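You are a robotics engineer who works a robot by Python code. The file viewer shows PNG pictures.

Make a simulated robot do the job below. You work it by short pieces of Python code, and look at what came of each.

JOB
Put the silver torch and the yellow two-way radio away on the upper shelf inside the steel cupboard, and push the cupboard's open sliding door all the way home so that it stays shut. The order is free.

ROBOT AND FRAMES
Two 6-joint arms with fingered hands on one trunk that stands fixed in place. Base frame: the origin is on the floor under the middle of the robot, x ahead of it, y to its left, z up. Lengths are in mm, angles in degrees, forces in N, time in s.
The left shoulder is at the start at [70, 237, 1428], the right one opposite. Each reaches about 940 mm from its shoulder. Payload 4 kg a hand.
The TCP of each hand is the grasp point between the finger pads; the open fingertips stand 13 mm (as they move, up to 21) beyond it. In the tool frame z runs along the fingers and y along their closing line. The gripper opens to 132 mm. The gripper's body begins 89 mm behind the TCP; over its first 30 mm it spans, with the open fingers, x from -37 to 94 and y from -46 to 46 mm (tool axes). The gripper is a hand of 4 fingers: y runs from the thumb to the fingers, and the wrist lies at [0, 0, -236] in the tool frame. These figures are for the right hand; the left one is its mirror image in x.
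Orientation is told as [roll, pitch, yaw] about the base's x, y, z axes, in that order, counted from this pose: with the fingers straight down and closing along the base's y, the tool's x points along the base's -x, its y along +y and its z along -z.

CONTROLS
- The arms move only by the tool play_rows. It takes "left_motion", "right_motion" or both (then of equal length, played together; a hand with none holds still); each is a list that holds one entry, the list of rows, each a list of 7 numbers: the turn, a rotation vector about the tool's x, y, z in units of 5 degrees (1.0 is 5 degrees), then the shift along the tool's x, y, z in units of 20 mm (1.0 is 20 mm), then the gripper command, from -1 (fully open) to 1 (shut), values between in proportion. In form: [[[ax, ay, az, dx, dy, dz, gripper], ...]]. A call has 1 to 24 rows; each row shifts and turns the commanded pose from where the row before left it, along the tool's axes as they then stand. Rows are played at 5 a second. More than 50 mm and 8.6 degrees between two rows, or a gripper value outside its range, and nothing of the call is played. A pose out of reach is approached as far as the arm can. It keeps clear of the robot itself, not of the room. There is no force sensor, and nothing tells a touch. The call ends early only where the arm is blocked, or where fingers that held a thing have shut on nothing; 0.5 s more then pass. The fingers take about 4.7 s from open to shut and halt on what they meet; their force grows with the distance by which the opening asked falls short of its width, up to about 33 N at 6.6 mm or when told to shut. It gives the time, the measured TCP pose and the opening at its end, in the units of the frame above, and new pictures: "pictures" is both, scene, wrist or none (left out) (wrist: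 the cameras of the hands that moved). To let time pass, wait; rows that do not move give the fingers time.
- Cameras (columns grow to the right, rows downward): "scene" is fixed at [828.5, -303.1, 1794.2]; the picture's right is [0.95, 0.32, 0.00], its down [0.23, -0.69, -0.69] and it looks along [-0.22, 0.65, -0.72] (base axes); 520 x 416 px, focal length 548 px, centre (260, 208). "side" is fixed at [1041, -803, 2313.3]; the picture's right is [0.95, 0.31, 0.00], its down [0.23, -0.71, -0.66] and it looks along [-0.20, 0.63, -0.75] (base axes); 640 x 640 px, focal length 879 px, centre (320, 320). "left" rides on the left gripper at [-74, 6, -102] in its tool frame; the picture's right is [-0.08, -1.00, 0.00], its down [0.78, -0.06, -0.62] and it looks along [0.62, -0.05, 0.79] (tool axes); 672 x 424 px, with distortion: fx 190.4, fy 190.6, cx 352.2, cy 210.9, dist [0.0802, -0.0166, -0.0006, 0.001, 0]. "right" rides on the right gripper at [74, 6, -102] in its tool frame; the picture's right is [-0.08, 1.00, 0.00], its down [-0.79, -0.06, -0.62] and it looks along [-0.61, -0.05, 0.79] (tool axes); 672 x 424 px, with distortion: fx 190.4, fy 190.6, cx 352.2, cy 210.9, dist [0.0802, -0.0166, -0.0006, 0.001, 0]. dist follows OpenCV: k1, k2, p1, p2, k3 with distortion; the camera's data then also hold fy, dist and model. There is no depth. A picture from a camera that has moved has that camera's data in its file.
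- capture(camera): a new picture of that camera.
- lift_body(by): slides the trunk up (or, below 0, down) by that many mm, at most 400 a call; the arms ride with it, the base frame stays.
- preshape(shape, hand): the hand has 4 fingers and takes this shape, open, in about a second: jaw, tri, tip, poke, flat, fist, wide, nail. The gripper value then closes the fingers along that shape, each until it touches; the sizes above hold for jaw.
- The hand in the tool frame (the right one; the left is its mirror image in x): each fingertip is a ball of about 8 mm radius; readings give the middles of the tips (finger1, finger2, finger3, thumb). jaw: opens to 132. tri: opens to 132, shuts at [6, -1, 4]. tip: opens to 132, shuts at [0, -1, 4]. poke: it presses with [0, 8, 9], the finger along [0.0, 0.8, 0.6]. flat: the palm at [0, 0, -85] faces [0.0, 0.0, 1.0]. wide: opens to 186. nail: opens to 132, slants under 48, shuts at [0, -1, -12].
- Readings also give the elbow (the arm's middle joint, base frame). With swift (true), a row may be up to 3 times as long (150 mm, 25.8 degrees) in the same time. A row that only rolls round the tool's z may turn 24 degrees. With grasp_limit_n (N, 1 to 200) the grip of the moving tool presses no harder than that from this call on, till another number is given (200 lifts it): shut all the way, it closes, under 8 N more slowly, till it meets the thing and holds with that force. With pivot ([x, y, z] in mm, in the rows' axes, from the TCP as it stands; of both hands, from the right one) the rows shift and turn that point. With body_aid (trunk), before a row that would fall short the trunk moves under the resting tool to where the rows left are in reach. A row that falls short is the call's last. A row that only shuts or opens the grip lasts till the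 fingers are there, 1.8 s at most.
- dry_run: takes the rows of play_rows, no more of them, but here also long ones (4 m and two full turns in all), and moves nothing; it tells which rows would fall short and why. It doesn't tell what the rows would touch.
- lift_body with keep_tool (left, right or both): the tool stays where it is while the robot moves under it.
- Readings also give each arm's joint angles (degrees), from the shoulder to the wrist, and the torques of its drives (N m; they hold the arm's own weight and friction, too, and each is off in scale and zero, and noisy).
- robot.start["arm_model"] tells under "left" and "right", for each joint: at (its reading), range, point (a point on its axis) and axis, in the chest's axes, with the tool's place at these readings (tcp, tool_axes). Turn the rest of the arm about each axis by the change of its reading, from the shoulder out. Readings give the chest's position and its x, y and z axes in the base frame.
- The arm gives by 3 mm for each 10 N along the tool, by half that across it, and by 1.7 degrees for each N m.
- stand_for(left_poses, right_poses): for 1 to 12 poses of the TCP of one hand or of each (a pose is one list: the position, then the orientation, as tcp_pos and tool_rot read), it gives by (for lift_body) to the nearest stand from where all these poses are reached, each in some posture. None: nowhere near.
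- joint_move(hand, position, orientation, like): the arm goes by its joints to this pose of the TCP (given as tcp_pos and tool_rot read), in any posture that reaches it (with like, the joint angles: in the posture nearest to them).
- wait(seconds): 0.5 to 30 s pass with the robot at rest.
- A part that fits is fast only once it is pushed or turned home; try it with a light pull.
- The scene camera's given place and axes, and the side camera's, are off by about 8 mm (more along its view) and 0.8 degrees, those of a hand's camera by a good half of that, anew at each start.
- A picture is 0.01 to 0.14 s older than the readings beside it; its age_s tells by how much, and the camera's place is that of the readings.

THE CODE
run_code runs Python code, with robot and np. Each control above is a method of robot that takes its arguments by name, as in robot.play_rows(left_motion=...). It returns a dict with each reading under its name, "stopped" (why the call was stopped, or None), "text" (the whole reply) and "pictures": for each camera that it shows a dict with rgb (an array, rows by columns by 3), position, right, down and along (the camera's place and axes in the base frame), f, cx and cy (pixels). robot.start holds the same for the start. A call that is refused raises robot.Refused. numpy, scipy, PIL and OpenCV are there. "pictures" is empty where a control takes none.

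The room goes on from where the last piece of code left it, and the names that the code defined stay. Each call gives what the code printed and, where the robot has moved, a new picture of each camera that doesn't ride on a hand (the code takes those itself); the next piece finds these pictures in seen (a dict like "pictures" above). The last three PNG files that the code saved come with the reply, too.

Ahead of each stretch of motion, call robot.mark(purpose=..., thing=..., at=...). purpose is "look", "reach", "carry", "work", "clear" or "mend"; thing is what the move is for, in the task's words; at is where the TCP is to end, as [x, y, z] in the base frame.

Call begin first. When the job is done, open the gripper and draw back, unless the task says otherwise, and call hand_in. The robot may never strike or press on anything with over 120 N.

Request:
begin()

```text
The code runs in /workdir/runs/start0.
time_s: 0.0
left_tcp_pos: [408.3, 439.2, 1136.4]
left_tool_rot: [-0.1, 0.0, 0.1]
left_grip_width: 131.8
left_shape: jaw
left_fingertips: [[-22.8, 73.7, 5.5], [0.0, 73.3, 5.5], [23.7, 74.2, 5.2], [-0.2, -75.6, 4.5]]
left_joint angles: [-2.0, 78.2, 0.0, 121.5, -101.1, 94.4, -59.2]
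left_joint torques: [9.97, 15.41, 0.46, 4.64, -0.17, -0.31, 0.49]
left_elbow: [100.0, 589.5, 1356.7]
right_tcp_pos: [698.6, -236.1, 1111.3]
right_tool_rot: [0.0, 0.0, 0.0]
right_grip_width: 131.6
right_shape: jaw
right_fingertips: [[23.3, 74.1, 4.9], [-0.1, 74.0, 4.6], [-22.9, 73.5, 4.9], [0.0, -75.0, 4.4]]
right_joint angles: [52.8, 0.0, 0.0, 61.5, 0.0, -114.2, -90.0]
right_joint torques: [25.14, 0.54, -0.95, 8.64, 0.12, 0.0, 0.0]
right_elbow: [373.7, -234.8, 1235.6]
trunk travel left (down, up): [-911.0, 29.0]
chest position: [-0.3, -0.2, 1427.6]
chest axes: [[1.0, 0.0, -0.0003], [0.0, 1.0, -0.0001], [0.0003, 0.0001, 1.0]]
at 0 s; pictures: scene, side
```

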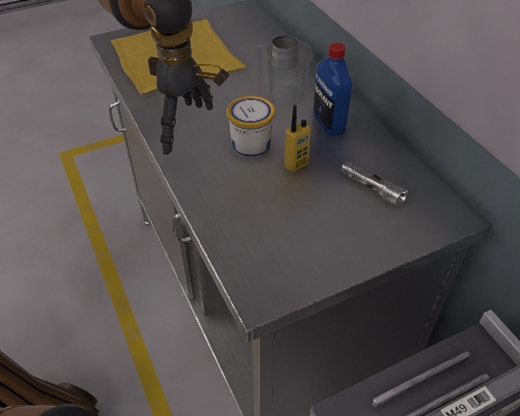

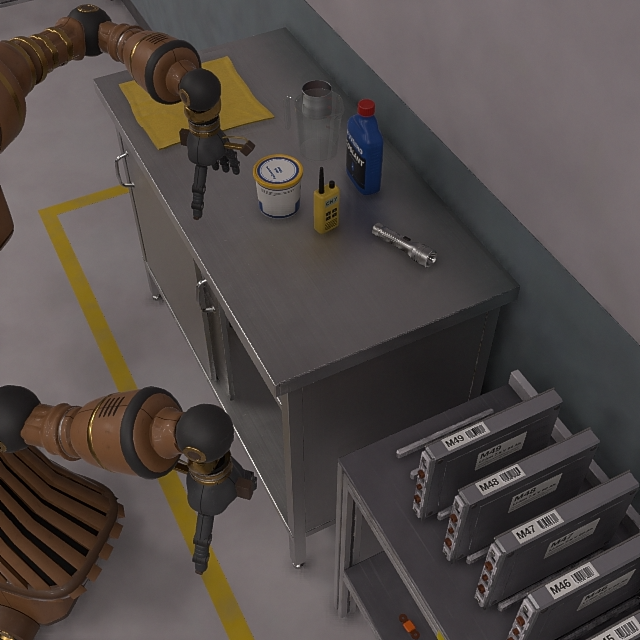

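```python
from PIL import Image
import cv2, json
print(robot.start.keys())
print(robot.start['arm_model'])
P0={}
for c in ['scene','side','left','right']:
    r=robot.capture(camera=c)
    p=r['pictures'][c]; P0[c]=p
    print(c,{k:v for k,v in p.items() if k!='rgb'})
def save(im,name,s=1,box=None):
    a=im['rgb'] if isinstance(im,dict) else im
    I=Image.fromarray(np.asarray(a).astype(np.uint8))
    if box: I=I.crop(box)
    I=I.resize((int(I.width*s),int(I.height*s)),Image.BICUBIC); I.save(name)
save(P0['left'],'l.png',2);save(P0['right'],'r.png',2);save(P0['side'],'s.png',2)
```

```text
dict_keys(['stopped', 'text', 'time_s', 'left_tcp_pos', 'left_tool_rot', 'left_grip_width', 'left_shape', 'left_fingertips', 'left_joint angles', 'left_joint torques', 'left_elbow', 'right_tcp_pos', 'right_tool_rot', 'right_grip_width', 'right_shape', 'right_fingertips', 'right_joint angles', 'right_joint torques', 'right_elbow', 'trunk travel left (down, up)', 'chest position', 'chest axes', 'pictures', 'arm_model'])
{'left': {'at': [-1.95, 78.22, 0.0, 121.46, -101.09, 94.44, -59.17], 'range': [[-66.0, 170.0], [-23.0, 147.0], [0.0, 0.0], [2.0, 144.0], [-164.0, 164.0], [-115.0, 115.0], [-172.0, 172.0]], 'point': [[69.5, 163.6, 0.3], [69.5, 236.6, 0.3], [68.8, 341.8, -21.6], [98.3, 587.4, -73.8], [208.0, 557.7, -71.3], [406.9, 439.0, -53.3], [406.9, 439.0, -108.3]], 'axis': [[0.0, -1.0, -0.0001], [0.9994, 0.0, -0.0337], [0.0, 0.0, 0.0], [-0.033, -0.204, -0.9784], [-0.8561, 0.5109, -0.0776], [0.5124, 0.8587, 0.0002], [-0.0003, -0.0001, 1.0]], 'slides': [False, False, False, False, False, False, False], 'tcp': [407.0, 439.1, -289.6], 'tool_axes': [[-1.0, -0.0001, -0.0003], [-0.0001, 1.0, 0.0001], [0.0003, 0.0001, -1.0]]}, 'right': {'at': [52.77, -0.02, 0.0, 61.48, -0.05, -114.25, -90.04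], 'range': [[-66.0, 170.0], [-23.0, 147.0], [0.0, 0.0], [2.0, 144.0], [-164.0, 164.0], [-115.0, 115.0], [-172.0, 172.0]], 'point': [[69.5, -163.9, 0.3], [69.5, -236.9, 0.3], [155.2, -236.8, -64.8], [373.9, -236.7, -191.6], [486.4, -236.7, -175.2], [698.1, -236.6, -79.7], [698.1, -236.7, -134.7]], 'axis': [[0.0, -1.0, -0.0001], [-0.6048, 0.0001, -0.7964], [0.0, 0.0, 0.0], [0.0003, -1.0, -0.0003], [0.9116, 0.0001, 0.411], [0.0, -1.0, 0.0005], [0.0004, -0.0005, -1.0]], 'slides': [False, False, False, False, False, False, False], 'tcp': [698.2, -236.7, -316.0], 'tool_axes': [[-1.0, -0.0007, -0.0004], [-0.0007, 1.0, -0.0005], [0.0004, -0.0005, -1.0]]}}
scene {'position': array([ 828.5, -303.1, 1794.2]), 'right': array([0.949 , 0.3154, 0.    ]), 'down': array([ 0.2286, -0.6877, -0.6891]), 'along': array([-0.2173,  0.6539, -0.7247]), 'f': 547.9, 'cx': 260.0, 'cy': 208.0, 'age_s': 0.092}
side {'position': array([1041. , -803. , 2313.3]), 'right': array([0.9513, 0.3082, 0.    ]), 'down': array([ 0.2302, -0.7107, -0.6648]), 'along': array([-0.2049,  0.6324, -0.747 ]), 'f': 879.2, 'cx': 320.0, 'cy': 320.0, 'age_s': 0.06}
left {'position': array([ 482.5,  444.5, 1238.4]), 'right': array([ 7.79e-02, -9.97e-01, -1.00e-04]), 'down': array([-0.7849, -0.0615,  0.6165]), 'along': array([-0.6146, -0.0479, -0.7874]), 'f': 190.4, 'cx': 352.2, 'cy': 210.9, 'fy': 190.6, 'dist': array([ 0.0802, -0.0166, -0.0006,  0.001 ,  0.    ]), 'model': 'radial', 'age_s': 0.05}
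right {'position': array([ 625.1, -231.1, 1214.9]), 'right': array([ 0.0781,  0.997 , -0.0017]), 'down': array([ 0.7853, -0.0604,  0.6162]), 'along': array([ 0.6142, -0.0494, -0.7876]), 'f': 190.4, 'cx': 352.2, 'cy': 210.9, 'fy': 190.6, 'dist': array([ 0.0802, -0.0166, -0.0006,  0.001 ,  0.    ]), 'model': 'radial', 'age_s': 0.035}
at 0 s; pictures: l.png, r.png, s.png
```

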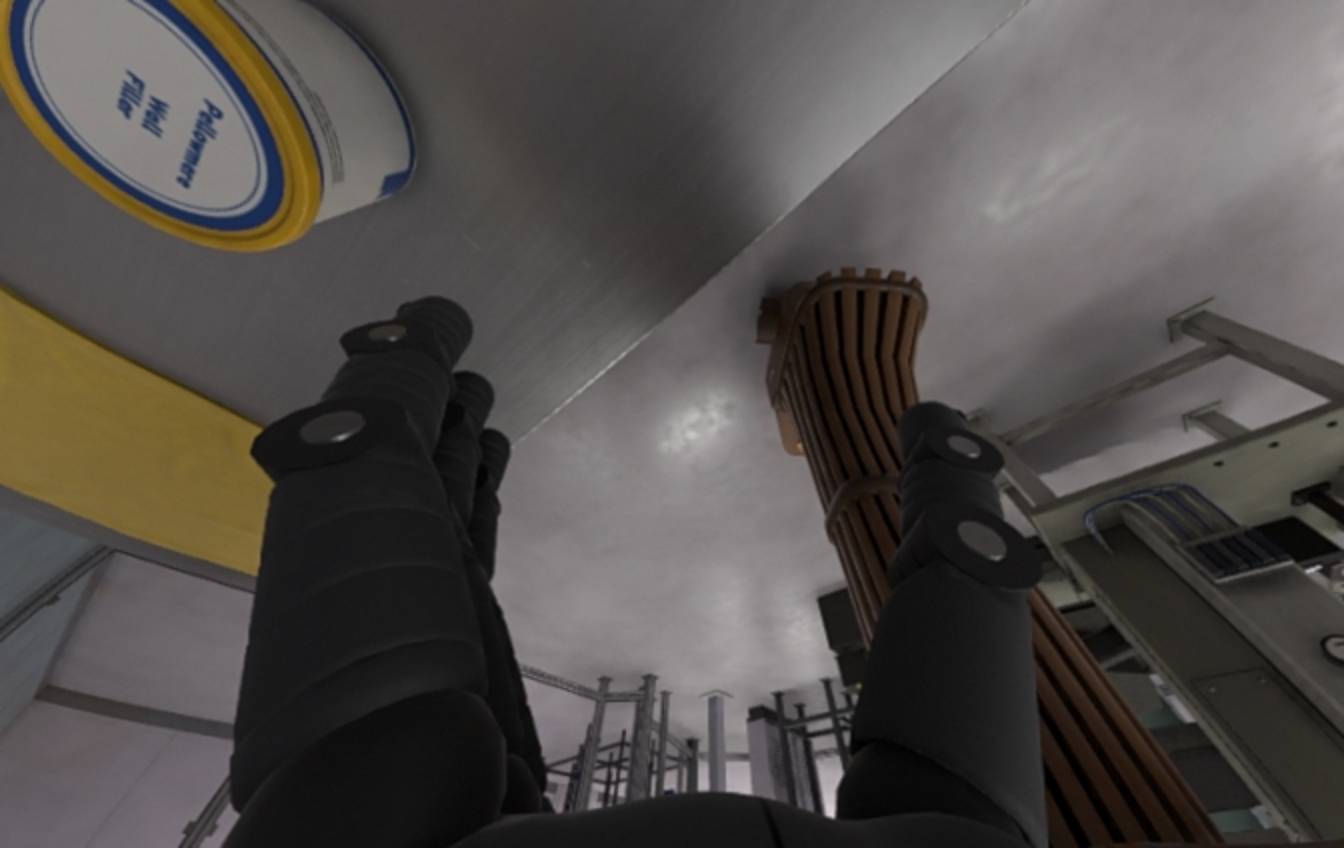

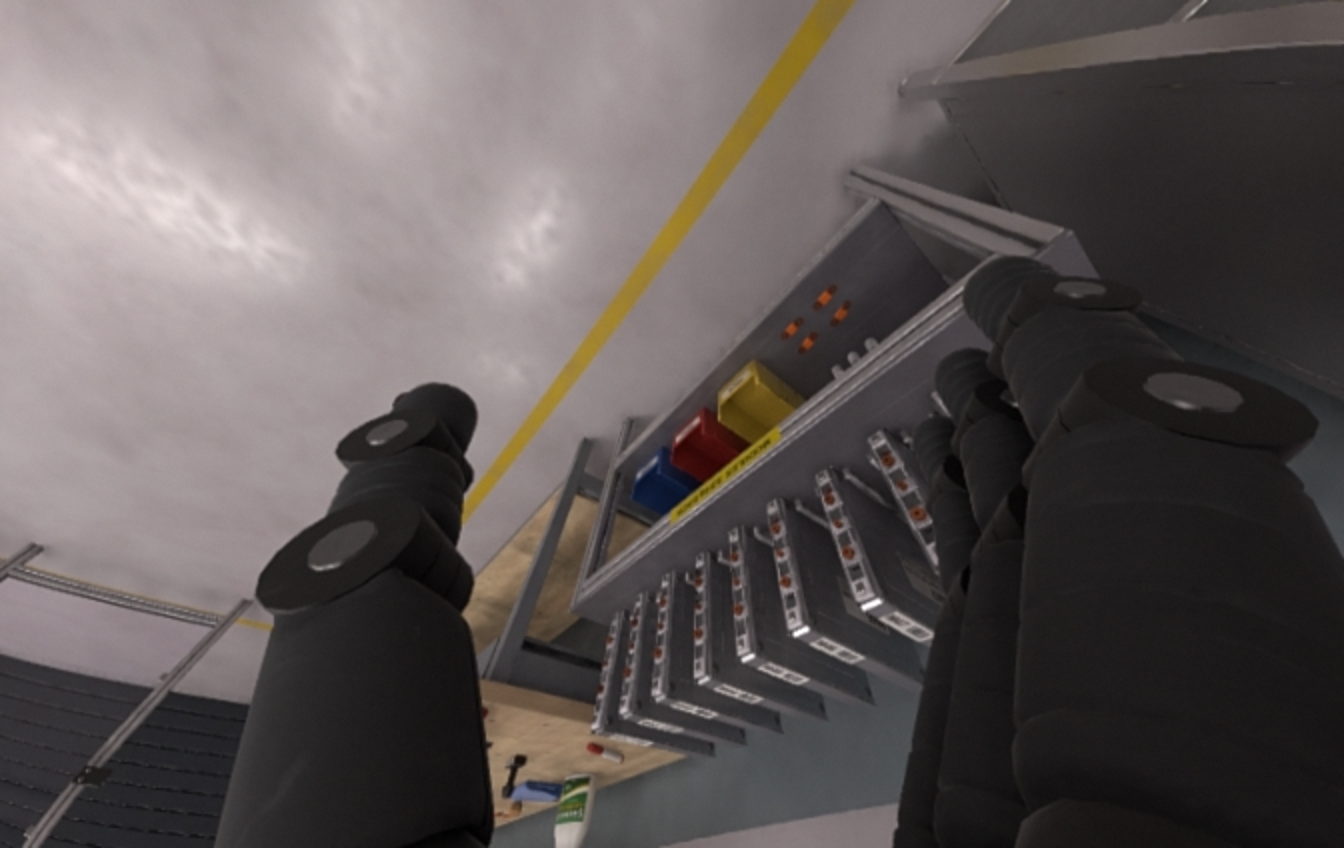

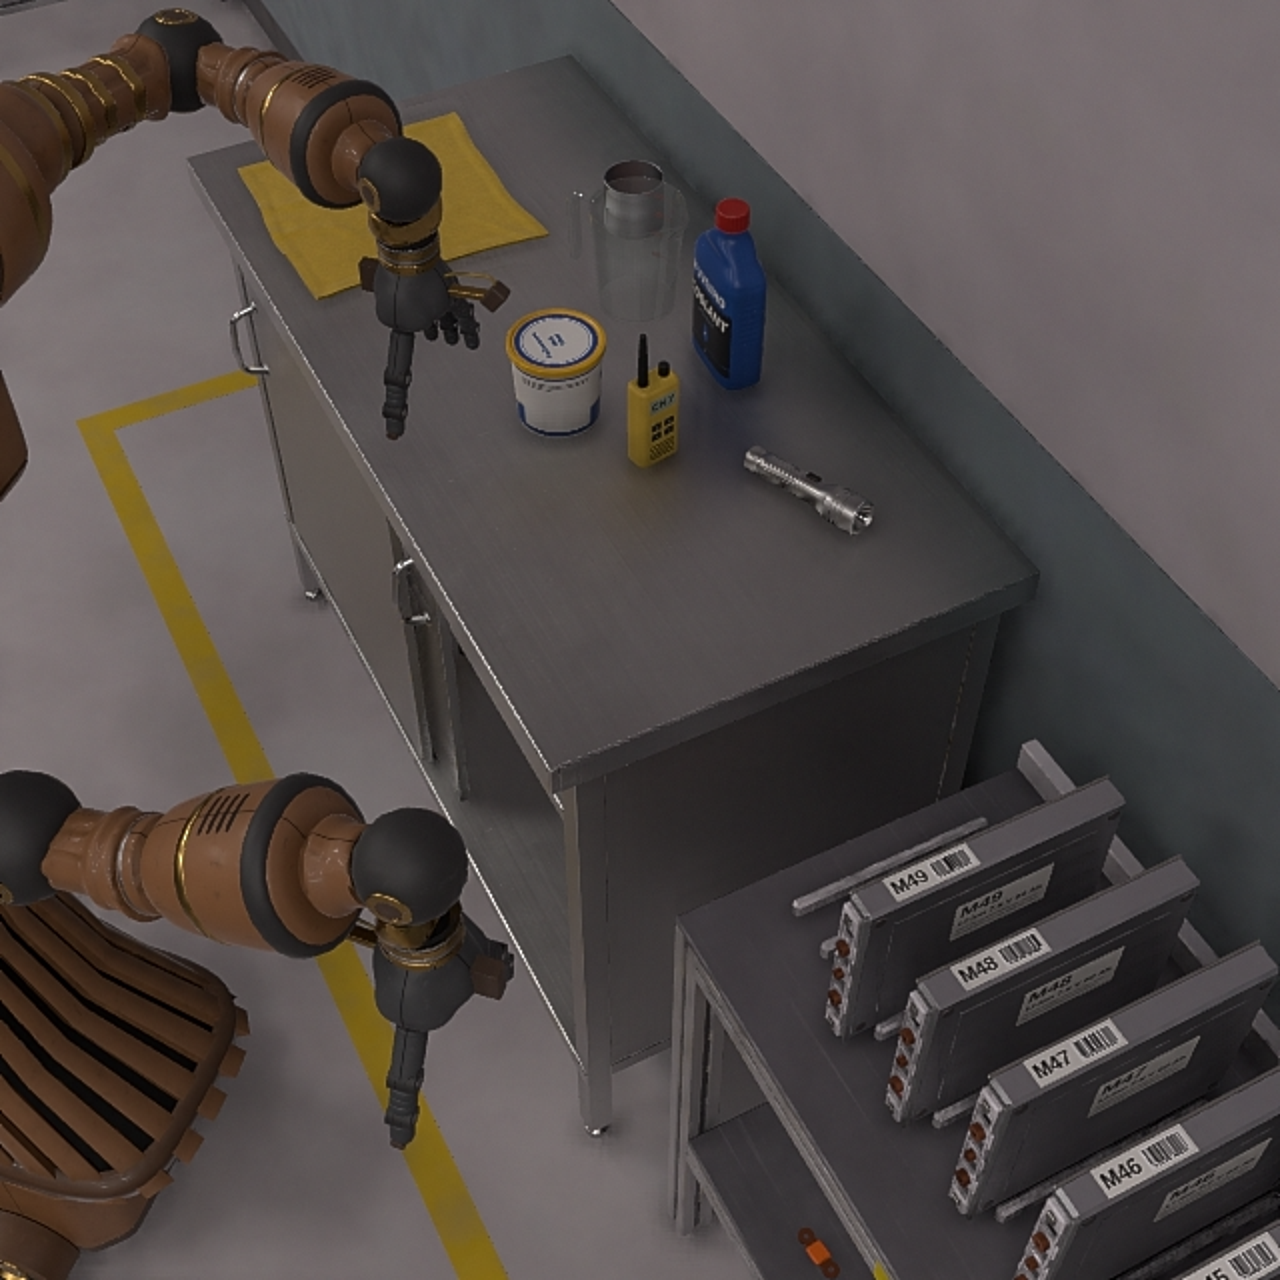

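```python
from PIL import ImageDraw
def zoom(p,box,s,name,gain=1.0,step=20,pts=None):
    a=np.clip((p['rgb'].astype(float)/255)**(1/gain)*255,0,255).astype(np.uint8)
    I=Image.fromarray(a).crop(box); I=I.resize((I.width*s,I.height*s),Image.BICUBIC)
    d=ImageDraw.Draw(I)
    for x in range((box[0]//step+1)*step,box[2],step):
        X=(x-box[0])*s; d.line([(X,0),(X,8)],fill=(0,255,0)); d.text((X+2,8),str(x),fill=(0,255,0))
        for y in range((box[1]//step+1)*step,box[3],step):
            Y=(y-box[1])*s; d.line([(X-2,Y),(X+2,Y)],fill=(0,255,0)); d.line([(X,Y-2),(X,Y+2)],fill=(0,255,0))
    for y in range((box[1]//step+1)*step,box[3],step):
        Y=(y-box[1])*s; d.line([(0,Y),(8,Y)],fill=(0,255,0)); d.text((10,Y-4),str(y),fill=(0,255,0))
    if pts is not None:
        for q in pts:
            X=(q[0]-box[0])*s;Y=(q[1]-box[1])*s; d.ellipse([X-2,Y-2,X+2,Y+2],outline=(255,0,0))
    I.save(name)
zoom(P0['side'],(160,240,340,590),4,'a.png',1.5)
zoom(P0['scene'],(140,180,320,416),5,'b.png',1.5)
zoom(P0['scene'],(210,20,430,230),5,'c.png',1.3)
```

```text
at 0 s; pictures: a.png, b.png, c.png
```

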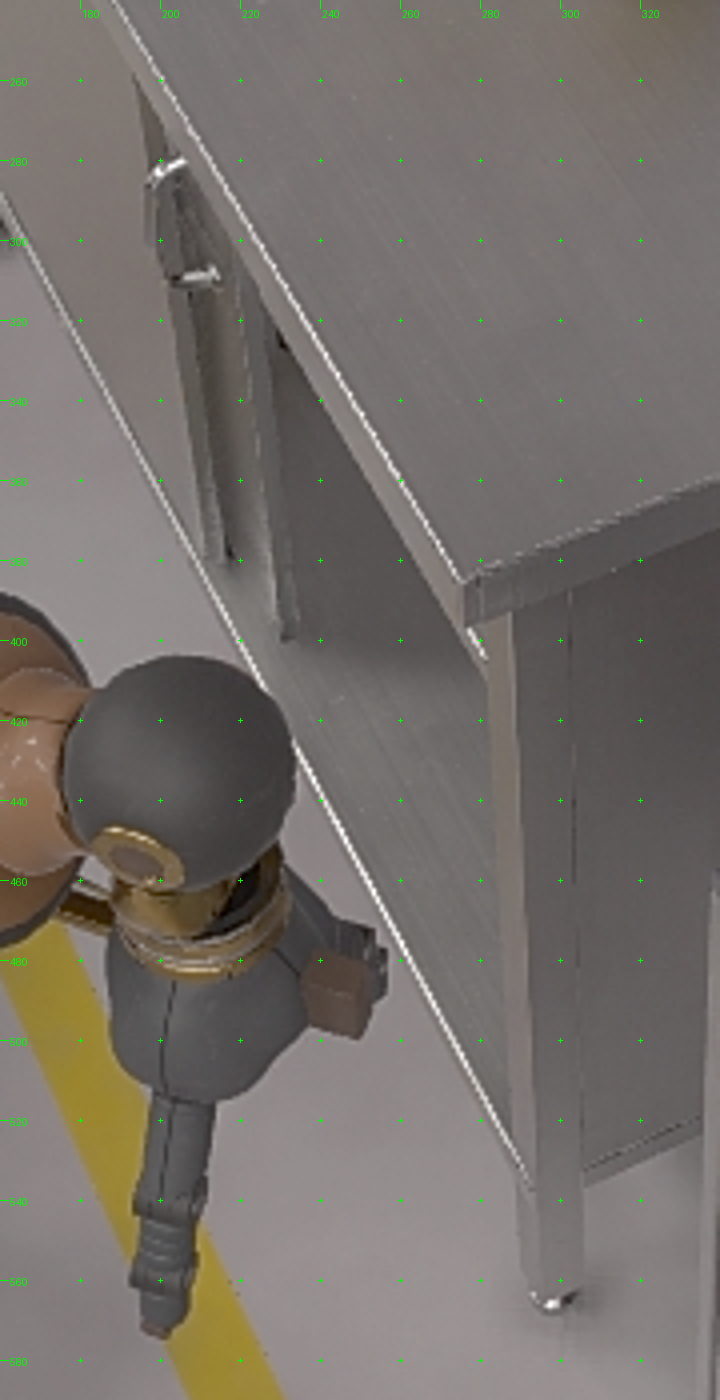

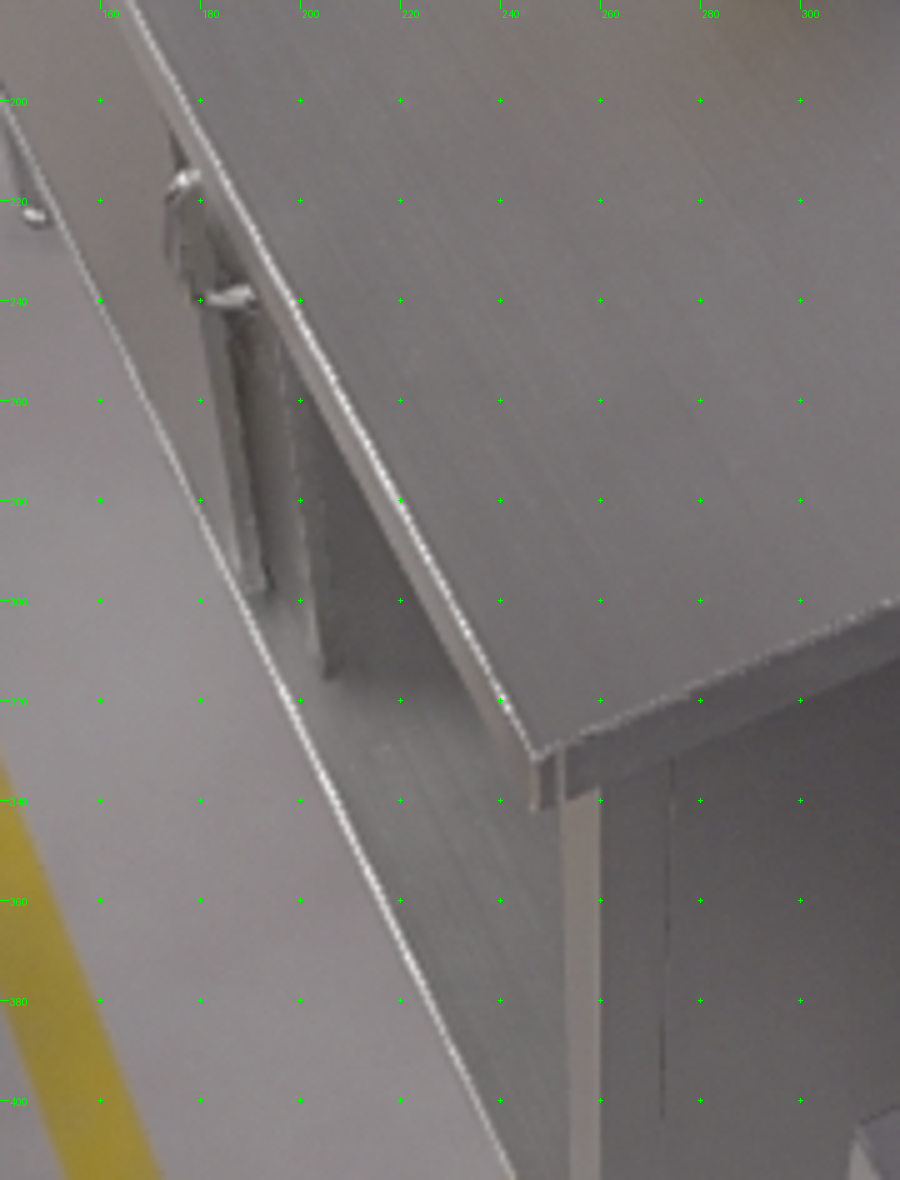

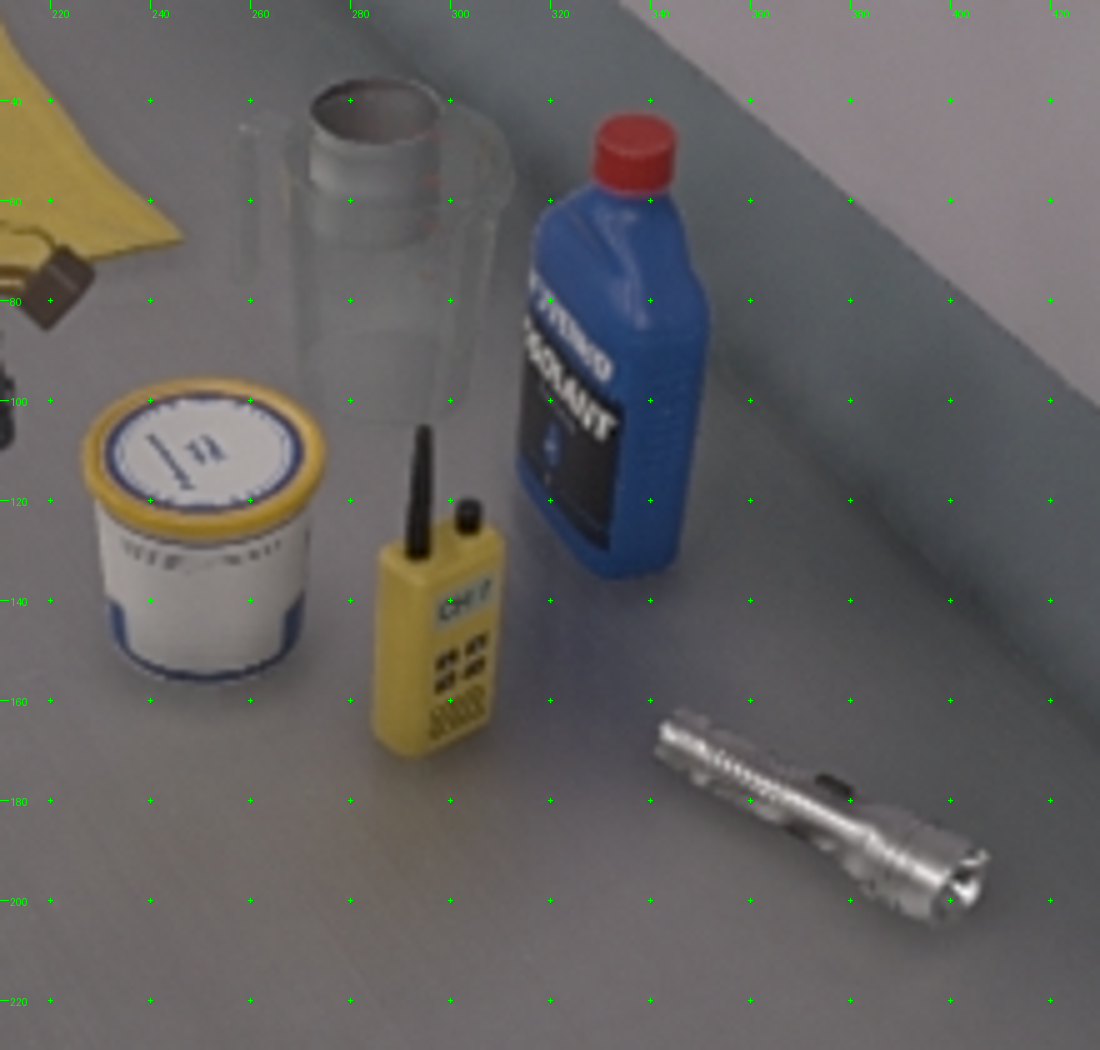

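```python
from scipy.spatial.transform import Rotation as Rot
from scipy.optimize import least_squares
np.set_printoptions(precision=1,suppress=True,linewidth=160)
def ray(p,uv):
    if 'dist' in p:
        K=np.array([[p['f'],0,p['cx']],[0,p['fy'],p['cy']],[0,0,1.]])
        x,y=cv2.undistortPointsIter(np.array([[uv]],float),K,np.array(p['dist'],float),None,None,(3,100,1e-9))[0,0]
    else:
        x=(uv[0]-p['cx'])/p['f'];y=(uv[1]-p['cy'])/p['f']
    d=np.array(p['right'])*x+np.array(p['down'])*y+np.array(p['along'])
    return np.array(p['position'],float),d/np.linalg.norm(d)
def proj(p,X):
    X=np.atleast_2d(X)-p['position']
    x=X@p['right'];y=X@p['down'];z=X@p['along'];x=x/z;y=y/z
    if 'dist' in p:
        k1,k2,p1,p2,k3=p['dist'];r2=x*x+y*y;g=1+k1*r2+k2*r2**2+k3*r2**3
        x,y=x*g+2*p1*x*y+p2*(r2+2*x*x),y*g+p1*(r2+2*y*y)+2*p2*x*y
    return np.squeeze(np.c_[x*p['f']+p['cx'],y*p.get('fy',p['f'])+p['cy']])
def onz(p,uv,z):
    o,d=ray(p,uv);return o+d*(z-o[2])/d[2]
def tri(*obs):
    A=np.zeros((3,3));b=np.zeros(3);R=[ray(p,uv) for p,uv in obs]
    for o,d in R:
        M=np.eye(3)-np.outer(d,d);A+=M;b+=M@o
    X=np.linalg.solve(A,b)
    return X,[round(float(np.linalg.norm(np.cross(X-o,d))),1) for o,d in R]
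sc,sd,lc,rc=[P0[k] for k in ['scene','side','left','right']]
print('near front',tri((sc,(247,331)),(sd,(276,385))))
print('near back',tri((sc,(492,227)),(sd,(519.5,287))))
print('far front',tri((sc,(89.5,37)),(sd,(94,79.5))))
print('foot',onz(sd,(298,566),0),onz(rc,(452,45),0),tri((sd,(298,566)),(rc,(452,45))))
print('far foot',onz(sd,(157,299),0),onz(sc,(147,224),0))
for z in [850,900,950]:
    print(z,onz(sc,(247,331),z),onz(sd,(276,385),z),onz(sc,(492,227),z),onz(sd,(519.5,287),z),onz(sc,(89.5,37),z),onz(sd,(94,79.5),z),onz(lc,(515,0),z),onz(lc,(257,222),z))
zoom(P0['side'],(240,90,460,290),5,'a.png',1.3)
zoom(P0['right'],(420,0,672,170),5,'b.png',1.5)
zoom(P0['side'],(80,20,300,310),4,'c.png',1.5)
```

```text
near front (array([643. , 165.4, 951.6]), [5.6, 5.6])
near back (array([1045.5,  562.3,  953.4]), [5.4, 5.4])
far front (array([-401.8, 1311.2,  720.9]), [6.0, 6.0])
foot [633.7 252.8   0. ] [633.7 230.6   0. ] (array([637. , 226.8,  35.4]), [9.6, 9.6])
far foot [-182.7 1070.9    0. ] [-150.3 1067.    -0. ]
850 [626.1 225.2 850. ] [608.2 234.4 850. ] [1071.3  660.   850. ] [1045.7  674.4  850. ] [-253.4 1124.2  850. ] [-285.7 1132.7  850. ] [549.2 233.9 850. ] [122.  671.1 850. ]
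900 [636.8 197.2 900. ] [623. 199. 900.] [1058.4  609.   900. ] [1045.5  623.9  900. ] [-196.1 1048.6  900. ] [-240.4 1066.5  900. ] [540.6 261.  900. ] [168.4 641.9 900. ]
950 [647.5 169.2 950. ] [637.8 163.5 950. ] [1045.5  558.   950. ] [1045.4  573.4  950. ] [-138.8  973.   950. ] [-195.1 1000.4  950. ] [532.  288.1 950. ] [214.8 612.7 950. ]
at 0 s; pictures: a.png, b.png, c.png
```

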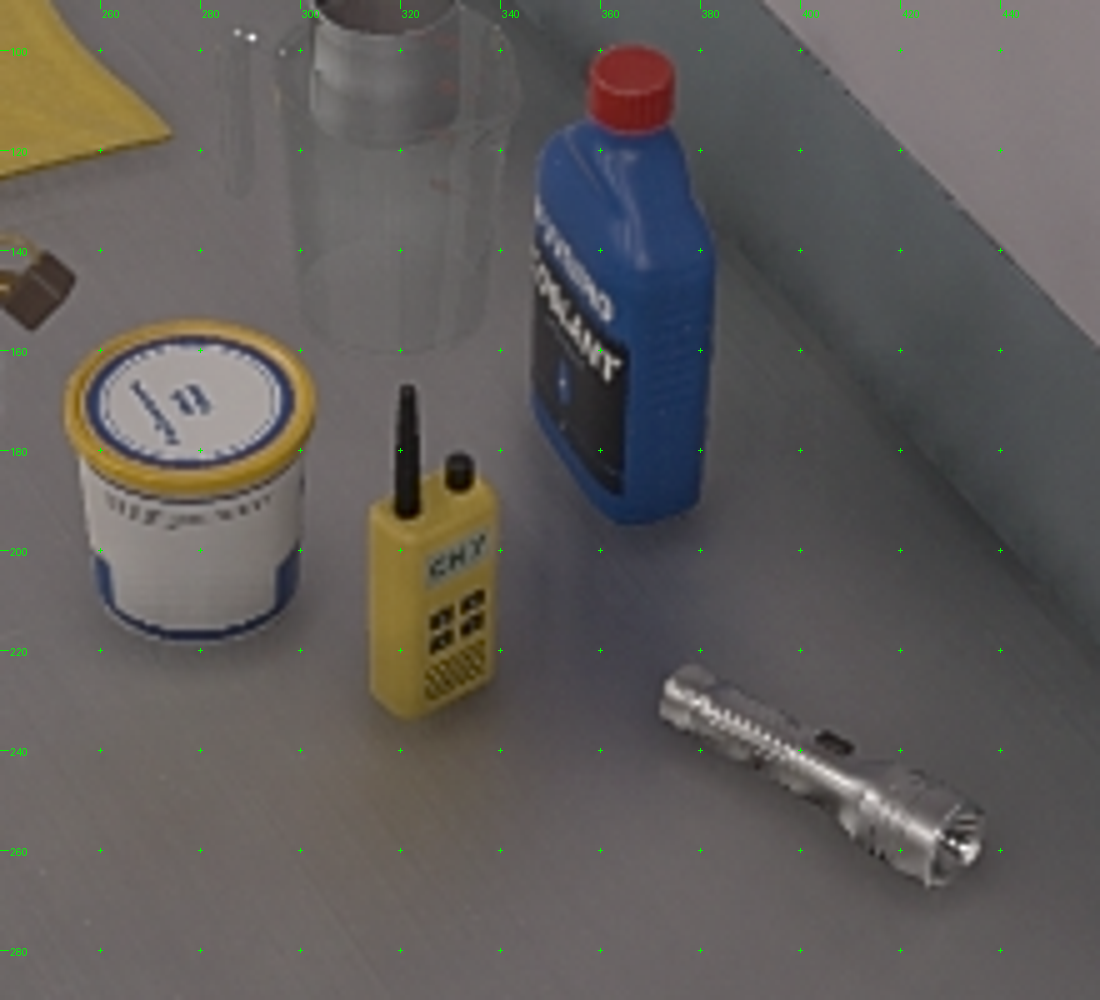

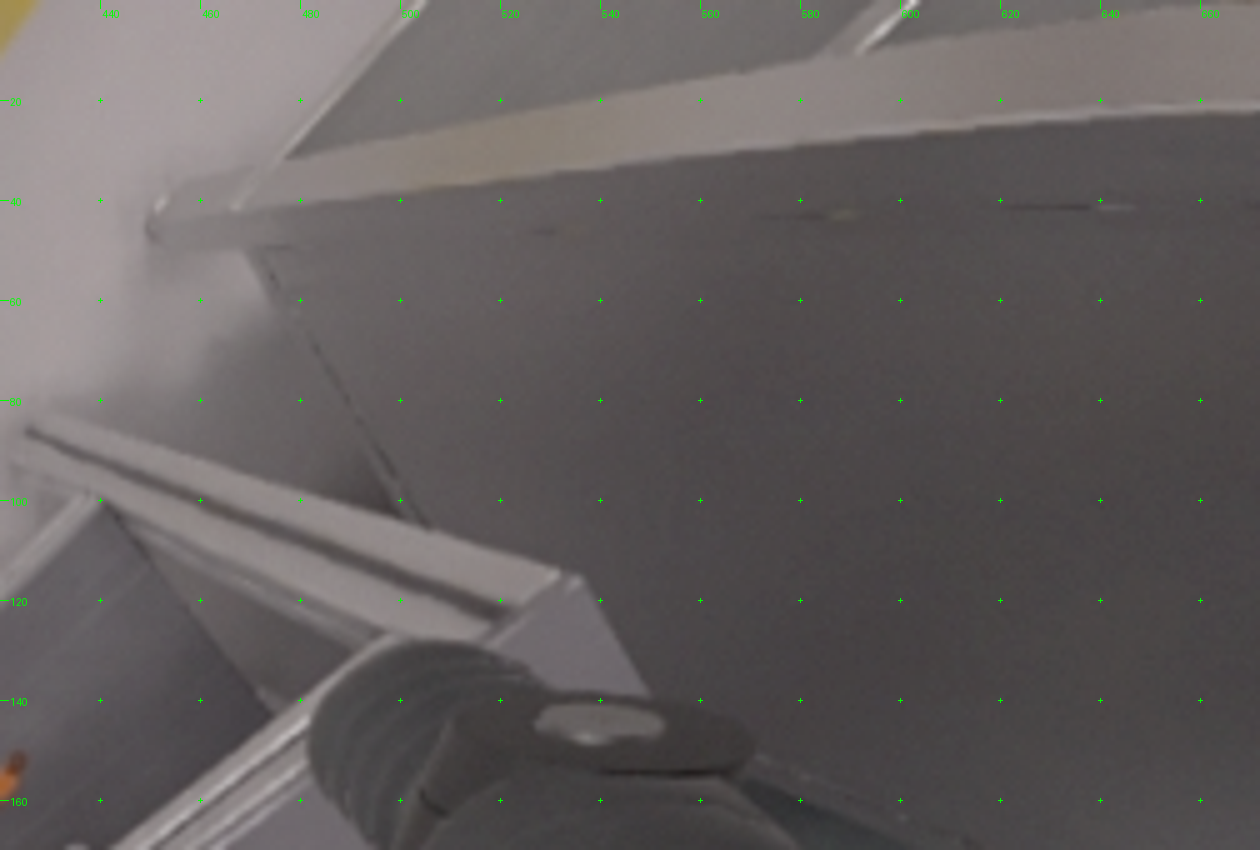

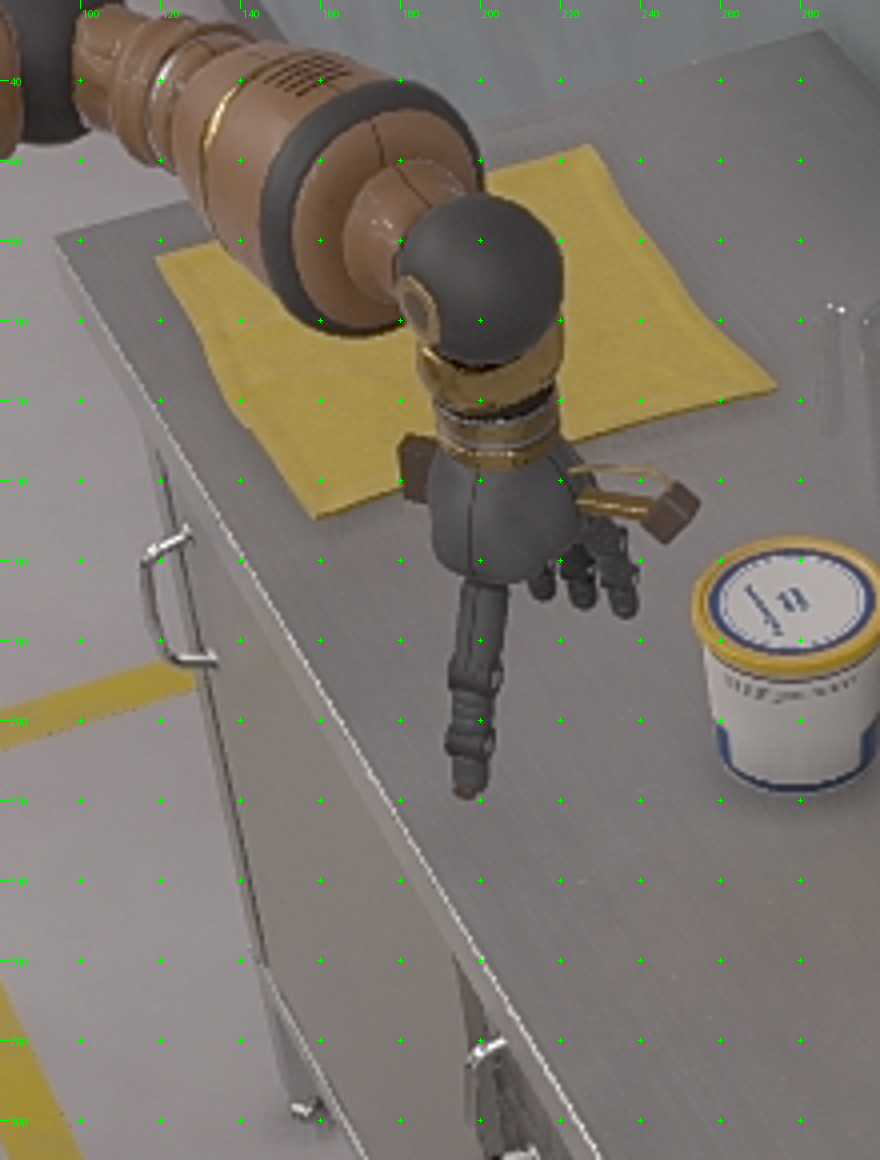

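```python
zoom(P0['scene'],(80,20,260,180),6,'a.png',1.6,10)
zoom(P0['left'],(0,0,540,300),2,'b.png',1.5)
zoom(P0['side'],(260,260,540,590),4,'c.png',1.6)
for nm,X in dict(th=(408.5,363.6,1132),f1=(431.1,512.9,1131),f2=(408.3,512.5,1131),f3=(384.6,513.4,1131),w=(408.3,439.2,1372.4),rth=(698.6,-311.1,1106.9),rw=(698.6,-236.1,1347.3),le=(100,589.5,1356.7),re=(373.7,-234.8,1235.6)).items():
    print(nm,proj(sc,X),proj(sd,X),proj(lc,X),proj(rc,X))
```

```text
th [157.6 154.6] [198.3 224.8] [462.  207.1] [ 28811.4 -12503.4]
f1 [200.4 110.9] [236.6 181.6] [226.4 158.4] [126607.5 -43092.7]
f2 [189.8 108.9] [226.4 179.6] [239.2 192.2] [ 60681.1 -22034.3]
f3 [179.3 106.4] [216.1 177.1] [247.4 219.7] [ 31164.  -11961.4]
w [157.8  11.9] [201. 101.] [ 354.8 -209.8] [-58.8 282.3]
rth [127.7 680.6] [200.6 576.1] [-6.2e+10  1.6e+10] [245.2 205.1]
rw [118.6 529.3] [204.6 442.7] [1190.1  136.4] [ 351.7 -209.6]
le [ 48.  -39.8] [90.9 39.6] [259.8 406.6] [ 16.4 372.9]
re [-149.8  441.8] [  9.4 427.5] [-35698.6  -6565.2] [380.4 431.5]
at 0 s; pictures: a.png, b.png, c.png
```

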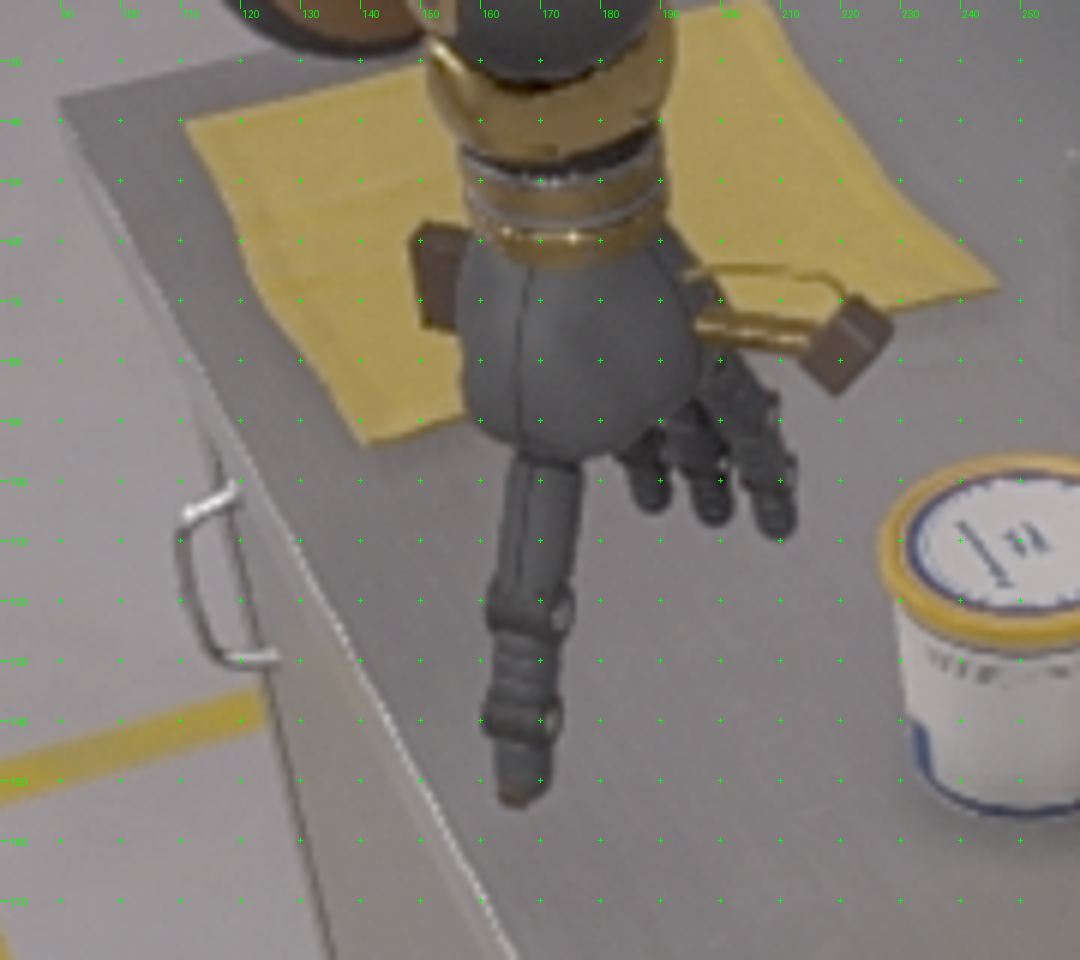

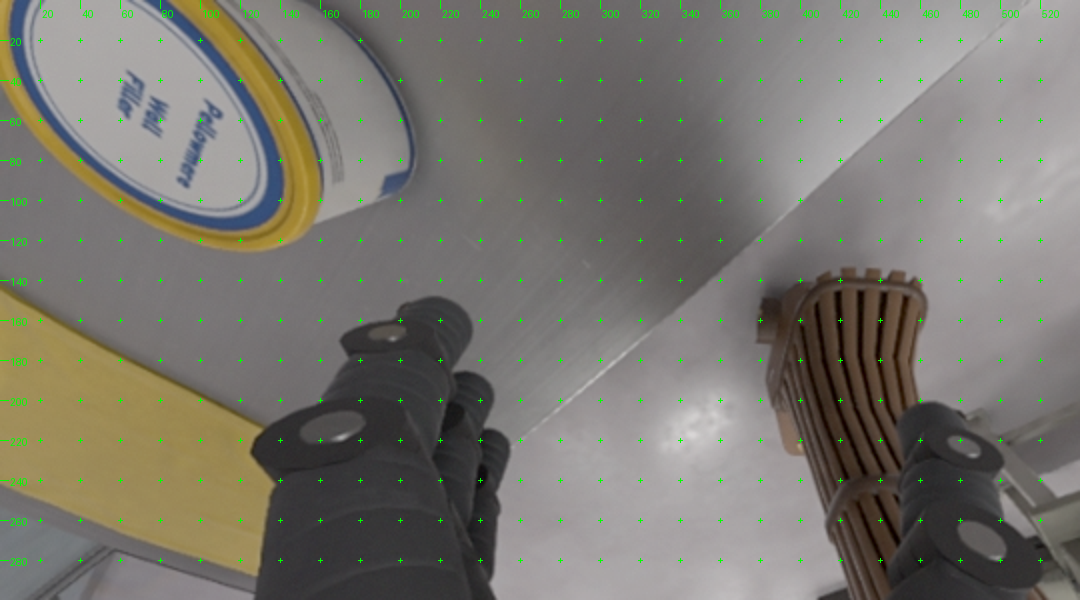

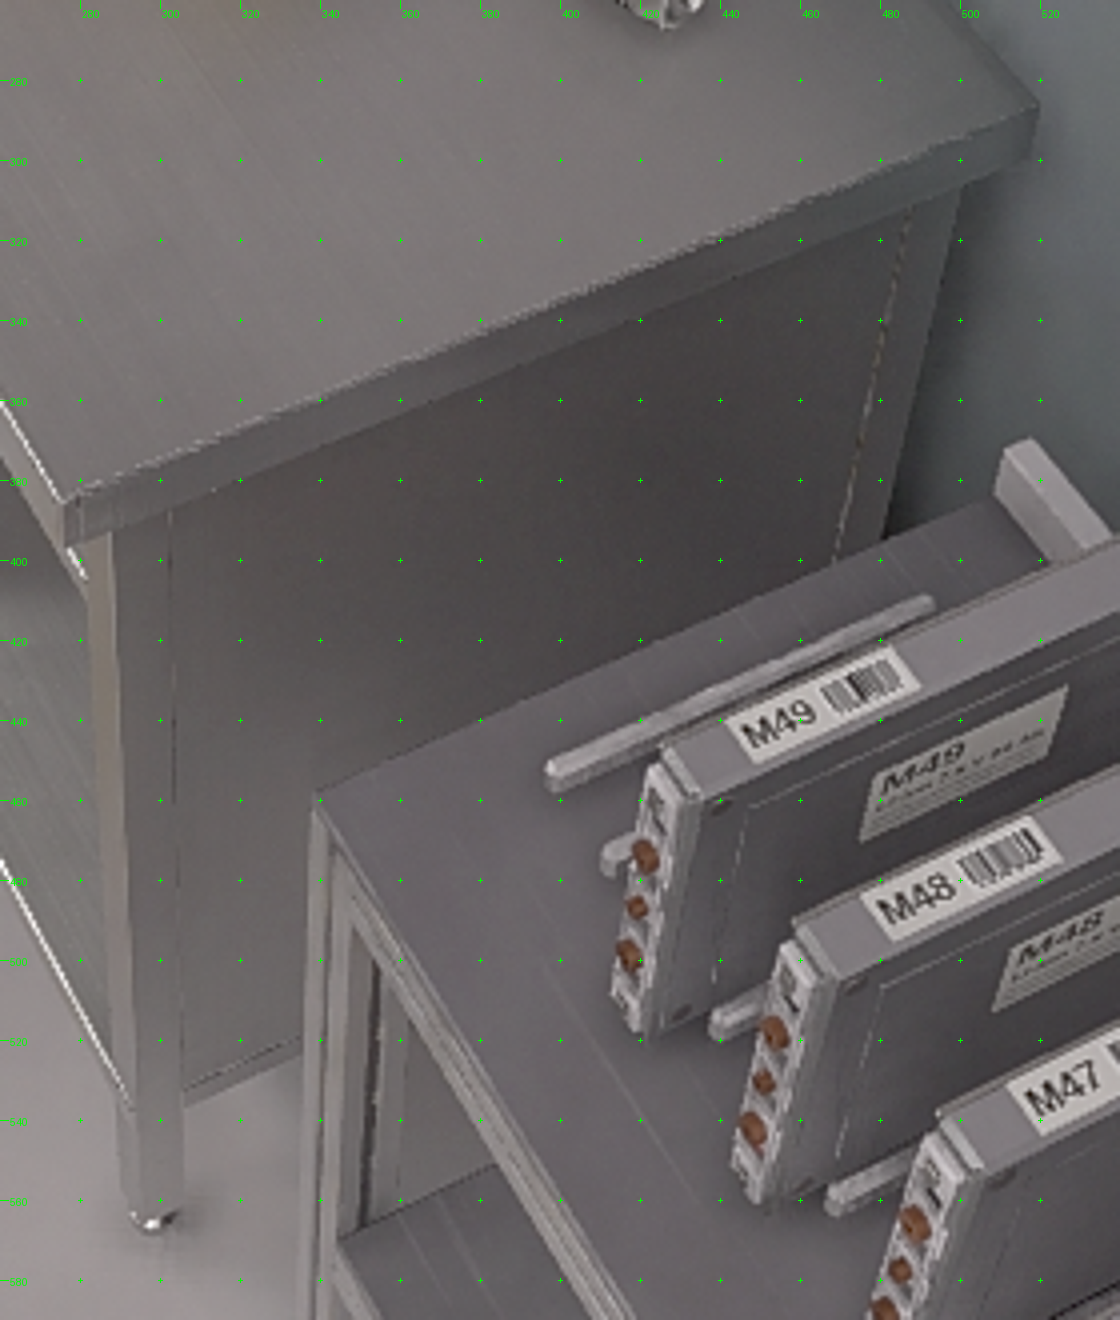

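```python
def corr(p,e):
    R=np.c_[p['right'],p['down'],p['along']]
    R2=R@Rot.from_rotvec(np.radians(e[:3])).as_matrix()
    q=dict(p);q['position']=np.array(p['position'])+R@np.array(e[3:]);q['right'],q['down'],q['along']=R2.T
    return q
PAR=dict(ox=640,oy=170,th=45,H=920,L=1200,D=600,fu=45,fv=45,zb=150,vb=25,zs=600,vs=90,pu=25,pv=25,pw=40)
PRI={'vs':(90,30),'pw':(40,3)}
def W(m,u,v,z):
    t=np.radians(m['th']);return np.array([m['ox']+v*np.cos(t)-u*np.sin(t),m['oy']+v*np.sin(t)+u*np.cos(t),z])
def C(m,X):
    t=np.radians(m['th']);dx=X[0]-m['ox'];dy=X[1]-m['oy'];return np.array([-dx*np.sin(t)+dy*np.cos(t),dx*np.cos(t)+dy*np.sin(t),X[2]])
IM={'sc0':('scene',sc),'sd0':('side',sd),'l0':('left',lc),'r0':('right',rc)}
OB=[];LN=[];FREE={}
def pt(im,uv,f,s=0.7): OB.append((im,np.array(uv,float),f,s))
def ln(im,uv,f,s=0.7): LN.append((im,np.array(uv,float),f,s))
def free(name,obs,s=0.7,z=None):
    X,_=tri(*[(IM[i][1],uv) for i,uv in obs]) if z is None else (onz(IM[obs[0][0]][1],obs[0][1],z(PAR)),0)
    PAR[name+'x'],PAR[name+'y']=X[:2]
    if z is None:
        PAR[name+'z']=X[2]; f=lambda m:np.array([m[name+'x'],m[name+'y'],m[name+'z']])
    else: f=lambda m:np.array([m[name+'x'],m[name+'y'],z(m)])
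    FREE[name]=f
    for i,uv in obs: pt(i,uv,f,s)
K_=lambda *X:(lambda m:np.array(X,float))
pt('sd0',(197.3,215),K_(408.5,363.6,1132));pt('sc0',(167,149.7),K_(408.5,363.6,1132))
pt('sd0',(236,171),K_(431.1,512.9,1131));pt('sc0',(209.3,106.3),K_(431.1,512.9,1131))
pt('sd0',(225.7,168.7),K_(408.3,512.5,1131));pt('sc0',(198.8,104.2),K_(408.3,512.5,1131))
pt('sd0',(215.5,166.7),K_(385,513,1131));pt('sc0',(188.6,102.2),K_(385,513,1131))
pt('sd0',(200,89.5),K_(408.3,439.2,1372.4),1);pt('sd0',(204.7,433),K_(698.6,-236.1,1347.3),1);pt('sd0',(200.5,568),K_(698.6,-311.1,1106.9),1)
pt('sc0',(246.6,331.5),lambda m:W(m,0,0,m['H']));pt('sd0',(275.6,385.5),lambda m:W(m,0,0,m['H']))
pt('sc0',(492,227),lambda m:W(m,0,m['D'],m['H']),1.5);pt('sd0',(519.8,286),lambda m:W(m,0,m['D'],m['H']))
pt('sc0',(89.3,36.5),lambda m:W(m,m['L'],0,m['H']));pt('sd0',(93.5,79.3),lambda m:W(m,m['L'],0,m['H']));pt('sd0',(285.3,27.3),lambda m:W(m,m['L'],m['D'],m['H']))
fe=lambda m:(W(m,0,0,m['H']),W(m,1000,0,m['H']))
for uv in [(515,0),(257,222),(380,117.5)]: ln('l0',uv,fe,1)
pt('sd0',(298,566),lambda m:W(m,m['fu'],m['fv'],0),1.5);pt('r0',(452,44),lambda m:W(m,m['fu'],m['fv'],0),1.5)
pt('sd0',(157,298.5),lambda m:W(m,m['L']-m['fu'],m['fv'],0),1.5);pt('sc0',(147.5,223.5),lambda m:W(m,m['L']-m['fu'],m['fv'],0),1.5)
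be=lambda m:(W(m,0,m['pv'],m['zb']),W(m,1000,m['pv'],m['zb']))
for i,uv in [('sd0',(260,475)),('sd0',(292,535)),('sd0',(160,289)),('sc0',(242.5,415)),('sc0',(160,240)),('r0',(504,0)),('r0',(467,41))]: ln(i,uv,be,1)
se=lambda m:(W(m,0,m['vs'],m['zs']),W(m,1000,m['vs'],m['zs']))
ln('sd0',(279.5,401.5),se,1);ln('r0',(597,5.5),se,1)
p1=lambda m:(W(m,m['pu'],m['pv'],0),W(m,m['pu'],m['pv'],900))
p2=lambda m:(W(m,m['pu']+m['pw'],m['pv'],0),W(m,m['pu']+m['pw'],m['pv'],900))
p3=lambda m:(W(m,m['pu'],m['pv']+m['pw'],0),W(m,m['pu'],m['pv']+m['pw'],900))
for i,uv in [('sd0',(287.5,395)),('sd0',(292.5,500)),('sc0',(260,340)),('sc0',(260,410)),('r0',(500,38)),('r0',(580,29)),('r0',(660,22))]: ln(i,uv,p1,1)
for i,uv in [('sd0',(281.7,410)),('sc0',(252.6,345)),('sc0',(254,410)),('r0',(500,28)),('r0',(580,12)),('r0',(640,3))]: ln(i,uv,p2,1)
for i,uv in [('sd0',(302.5,395)),('sd0',(303.5,445)),('sc0',(274.3,335)),('sc0',(272.6,400)),('r0',(529,46)),('r0',(630,41))]: ln(i,uv,p3,1)
free('cart',[('sd0',(338,459)),('r0',(534,114)),('sc0',(311,405))],1.2)
free('lid',[('sd0',(279,170)),('l0',(79,58)),('sc0',(251,110))],1.5)
Hh=lambda m:m['H']+2
free('c1',[('sd0',(274,116.5)),('sc0',(246.7,67.7))],z=Hh);free('c2',[('sd0',(158.7,149)),('sc0',(141,94))],z=Hh);free('c3',[('sd0',(119,84.3)),('sc0',(110.7,40.3))],z=Hh)
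free('ant',[('sd0',(321.4,167.5)),('sc0',(294.7,105.5))]);free('cap',[('sd0',(366.3,104.5)),('sc0',(337.2,47))])
CAMS=['scene','side','left','right']
SIG={'scene':[.6,.6,.6,6,6,10],'side':[.6,.6,.6,6,6,10],'left':[.35,.35,.35,3,3,5],'right':[.35,.35,.35,3,3,5]}
E={c:np.zeros(6) for c in CAMS}
def solve(show=True):
    global M,CI
    ks=list(PAR); x0=np.r_[np.concatenate([E[c] for c in CAMS]),[PAR[k] for k in ks]]
    loc=[]
    for i,uv,f,s in LN:
        p=IM[i][1];o,d=ray(p,uv);loc.append(np.array([d@p['right'],d@p['down'],d@p['along']]))
    def res(x):
        e={c:x[6*j:6*j+6] for j,c in enumerate(CAMS)};m=dict(zip(ks,x[24:]))
        ci={i:corr(p,e[c]) for i,(c,p) in IM.items()}
        r=[e[c]/SIG[c] for c in CAMS]
        for i,uv,f,s in OB: r.append((proj(ci[i],f(m))-uv)/s)
        for (i,uv,f,s),dl in zip(LN,loc):
            p=ci[i];a,b=f(m);n=np.cross(a-p['position'],b-p['position']);n/=np.linalg.norm(n)
            nl=np.array([n@p['right'],n@p['down'],n@p['along']])
            r.append([(nl@dl/dl[2])/np.hypot(nl[0],nl[1])*p['f']/s])
        r.append([(m[k]-v)/s for k,(v,s) in PRI.items()])
        r.append((x[24:]-x0[24:])*1e-3)
        return np.concatenate(r)
    o=least_squares(res,x0,loss='soft_l1',f_scale=2)
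    sdv=np.sqrt(np.diag(np.linalg.inv(o.jac.T@o.jac)))
    for j,c in enumerate(CAMS): E[c]=o.x[6*j:6*j+6]
    PAR.update(zip(ks,o.x[24:]));M=PAR
    CI={i:corr(p,E[c]) for i,(c,p) in IM.items()}
    if show:
        print({c:np.round(E[c],2).tolist() for c in CAMS});print(', '.join(f'{k}={PAR[k]:.1f}±{s:.1f}' for k,s in zip(ks,sdv[24:]) if k[:-1] not in FREE))
        for k,f in FREE.items(): print(k,f(M),'uvz',C(M,f(M)))
        r=o.fun[24:]
        print('rms',np.sqrt(np.mean(r[:2*len(OB)+len(LN)]**2)))
        for j,ob in enumerate(OB):
            if np.abs(r[2*j:2*j+2]).max()>2: print('bad pt',ob[:2],r[2*j:2*j+2])
        for j,ob in enumerate(LN):
            if abs(r[2*len(OB)+j])>2: print('bad ln',ob[:2],r[2*len(OB)+j])
solve()
```

```text
{'scene': [-0.37, -0.56, -0.17, -5.19, 3.68, -12.0], 'side': [-0.56, -0.03, 0.14, 0.06, 2.18, 10.93], 'left': [0.03, 0.16, -0.33, -0.28, -1.28, 0.9], 'right': [-0.1, -0.18, 0.14, -0.52, 0.71, 3.65]}
ox=627.9±1.8, oy=177.5±2.5, th=44.9±0.1, H=898.3±3.1, L=1194.0±4.6, D=592.4±2.2, fu=27.4±3.3, fv=42.2±3.5, zb=158.0±20.7, vb=25.0±1000.0, zs=545.1±17.8, vs=87.9±6.6, pu=25.0±7.2, pv=36.6±3.6, pw=35.3±1.0
cart [768.5 154.8 729.2] uvz [-115.3   83.7  729.2]
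lid [453.7 699.4 995.9] uvz [492.8 244.8 995.9]
c1 [ 325.7 1011.2  900.3] uvz [804.  374.1 900.3]
c2 [ 91.  791.9 900.3] uvz [814.2  53.1 900.3]
c3 [-134.6 1021.   900.3] uvz [1135.8   54.8  900.3]
ant [ 578.4  633.8 1083.5] uvz [ 358.3  286.9 1083.5]
cap [ 622.4  829.2 1124.3] uvz [ 465.8  456.  1124.3]
rms 0.3126385964399968
at 0 s; pictures: none, as the robot has not moved
```

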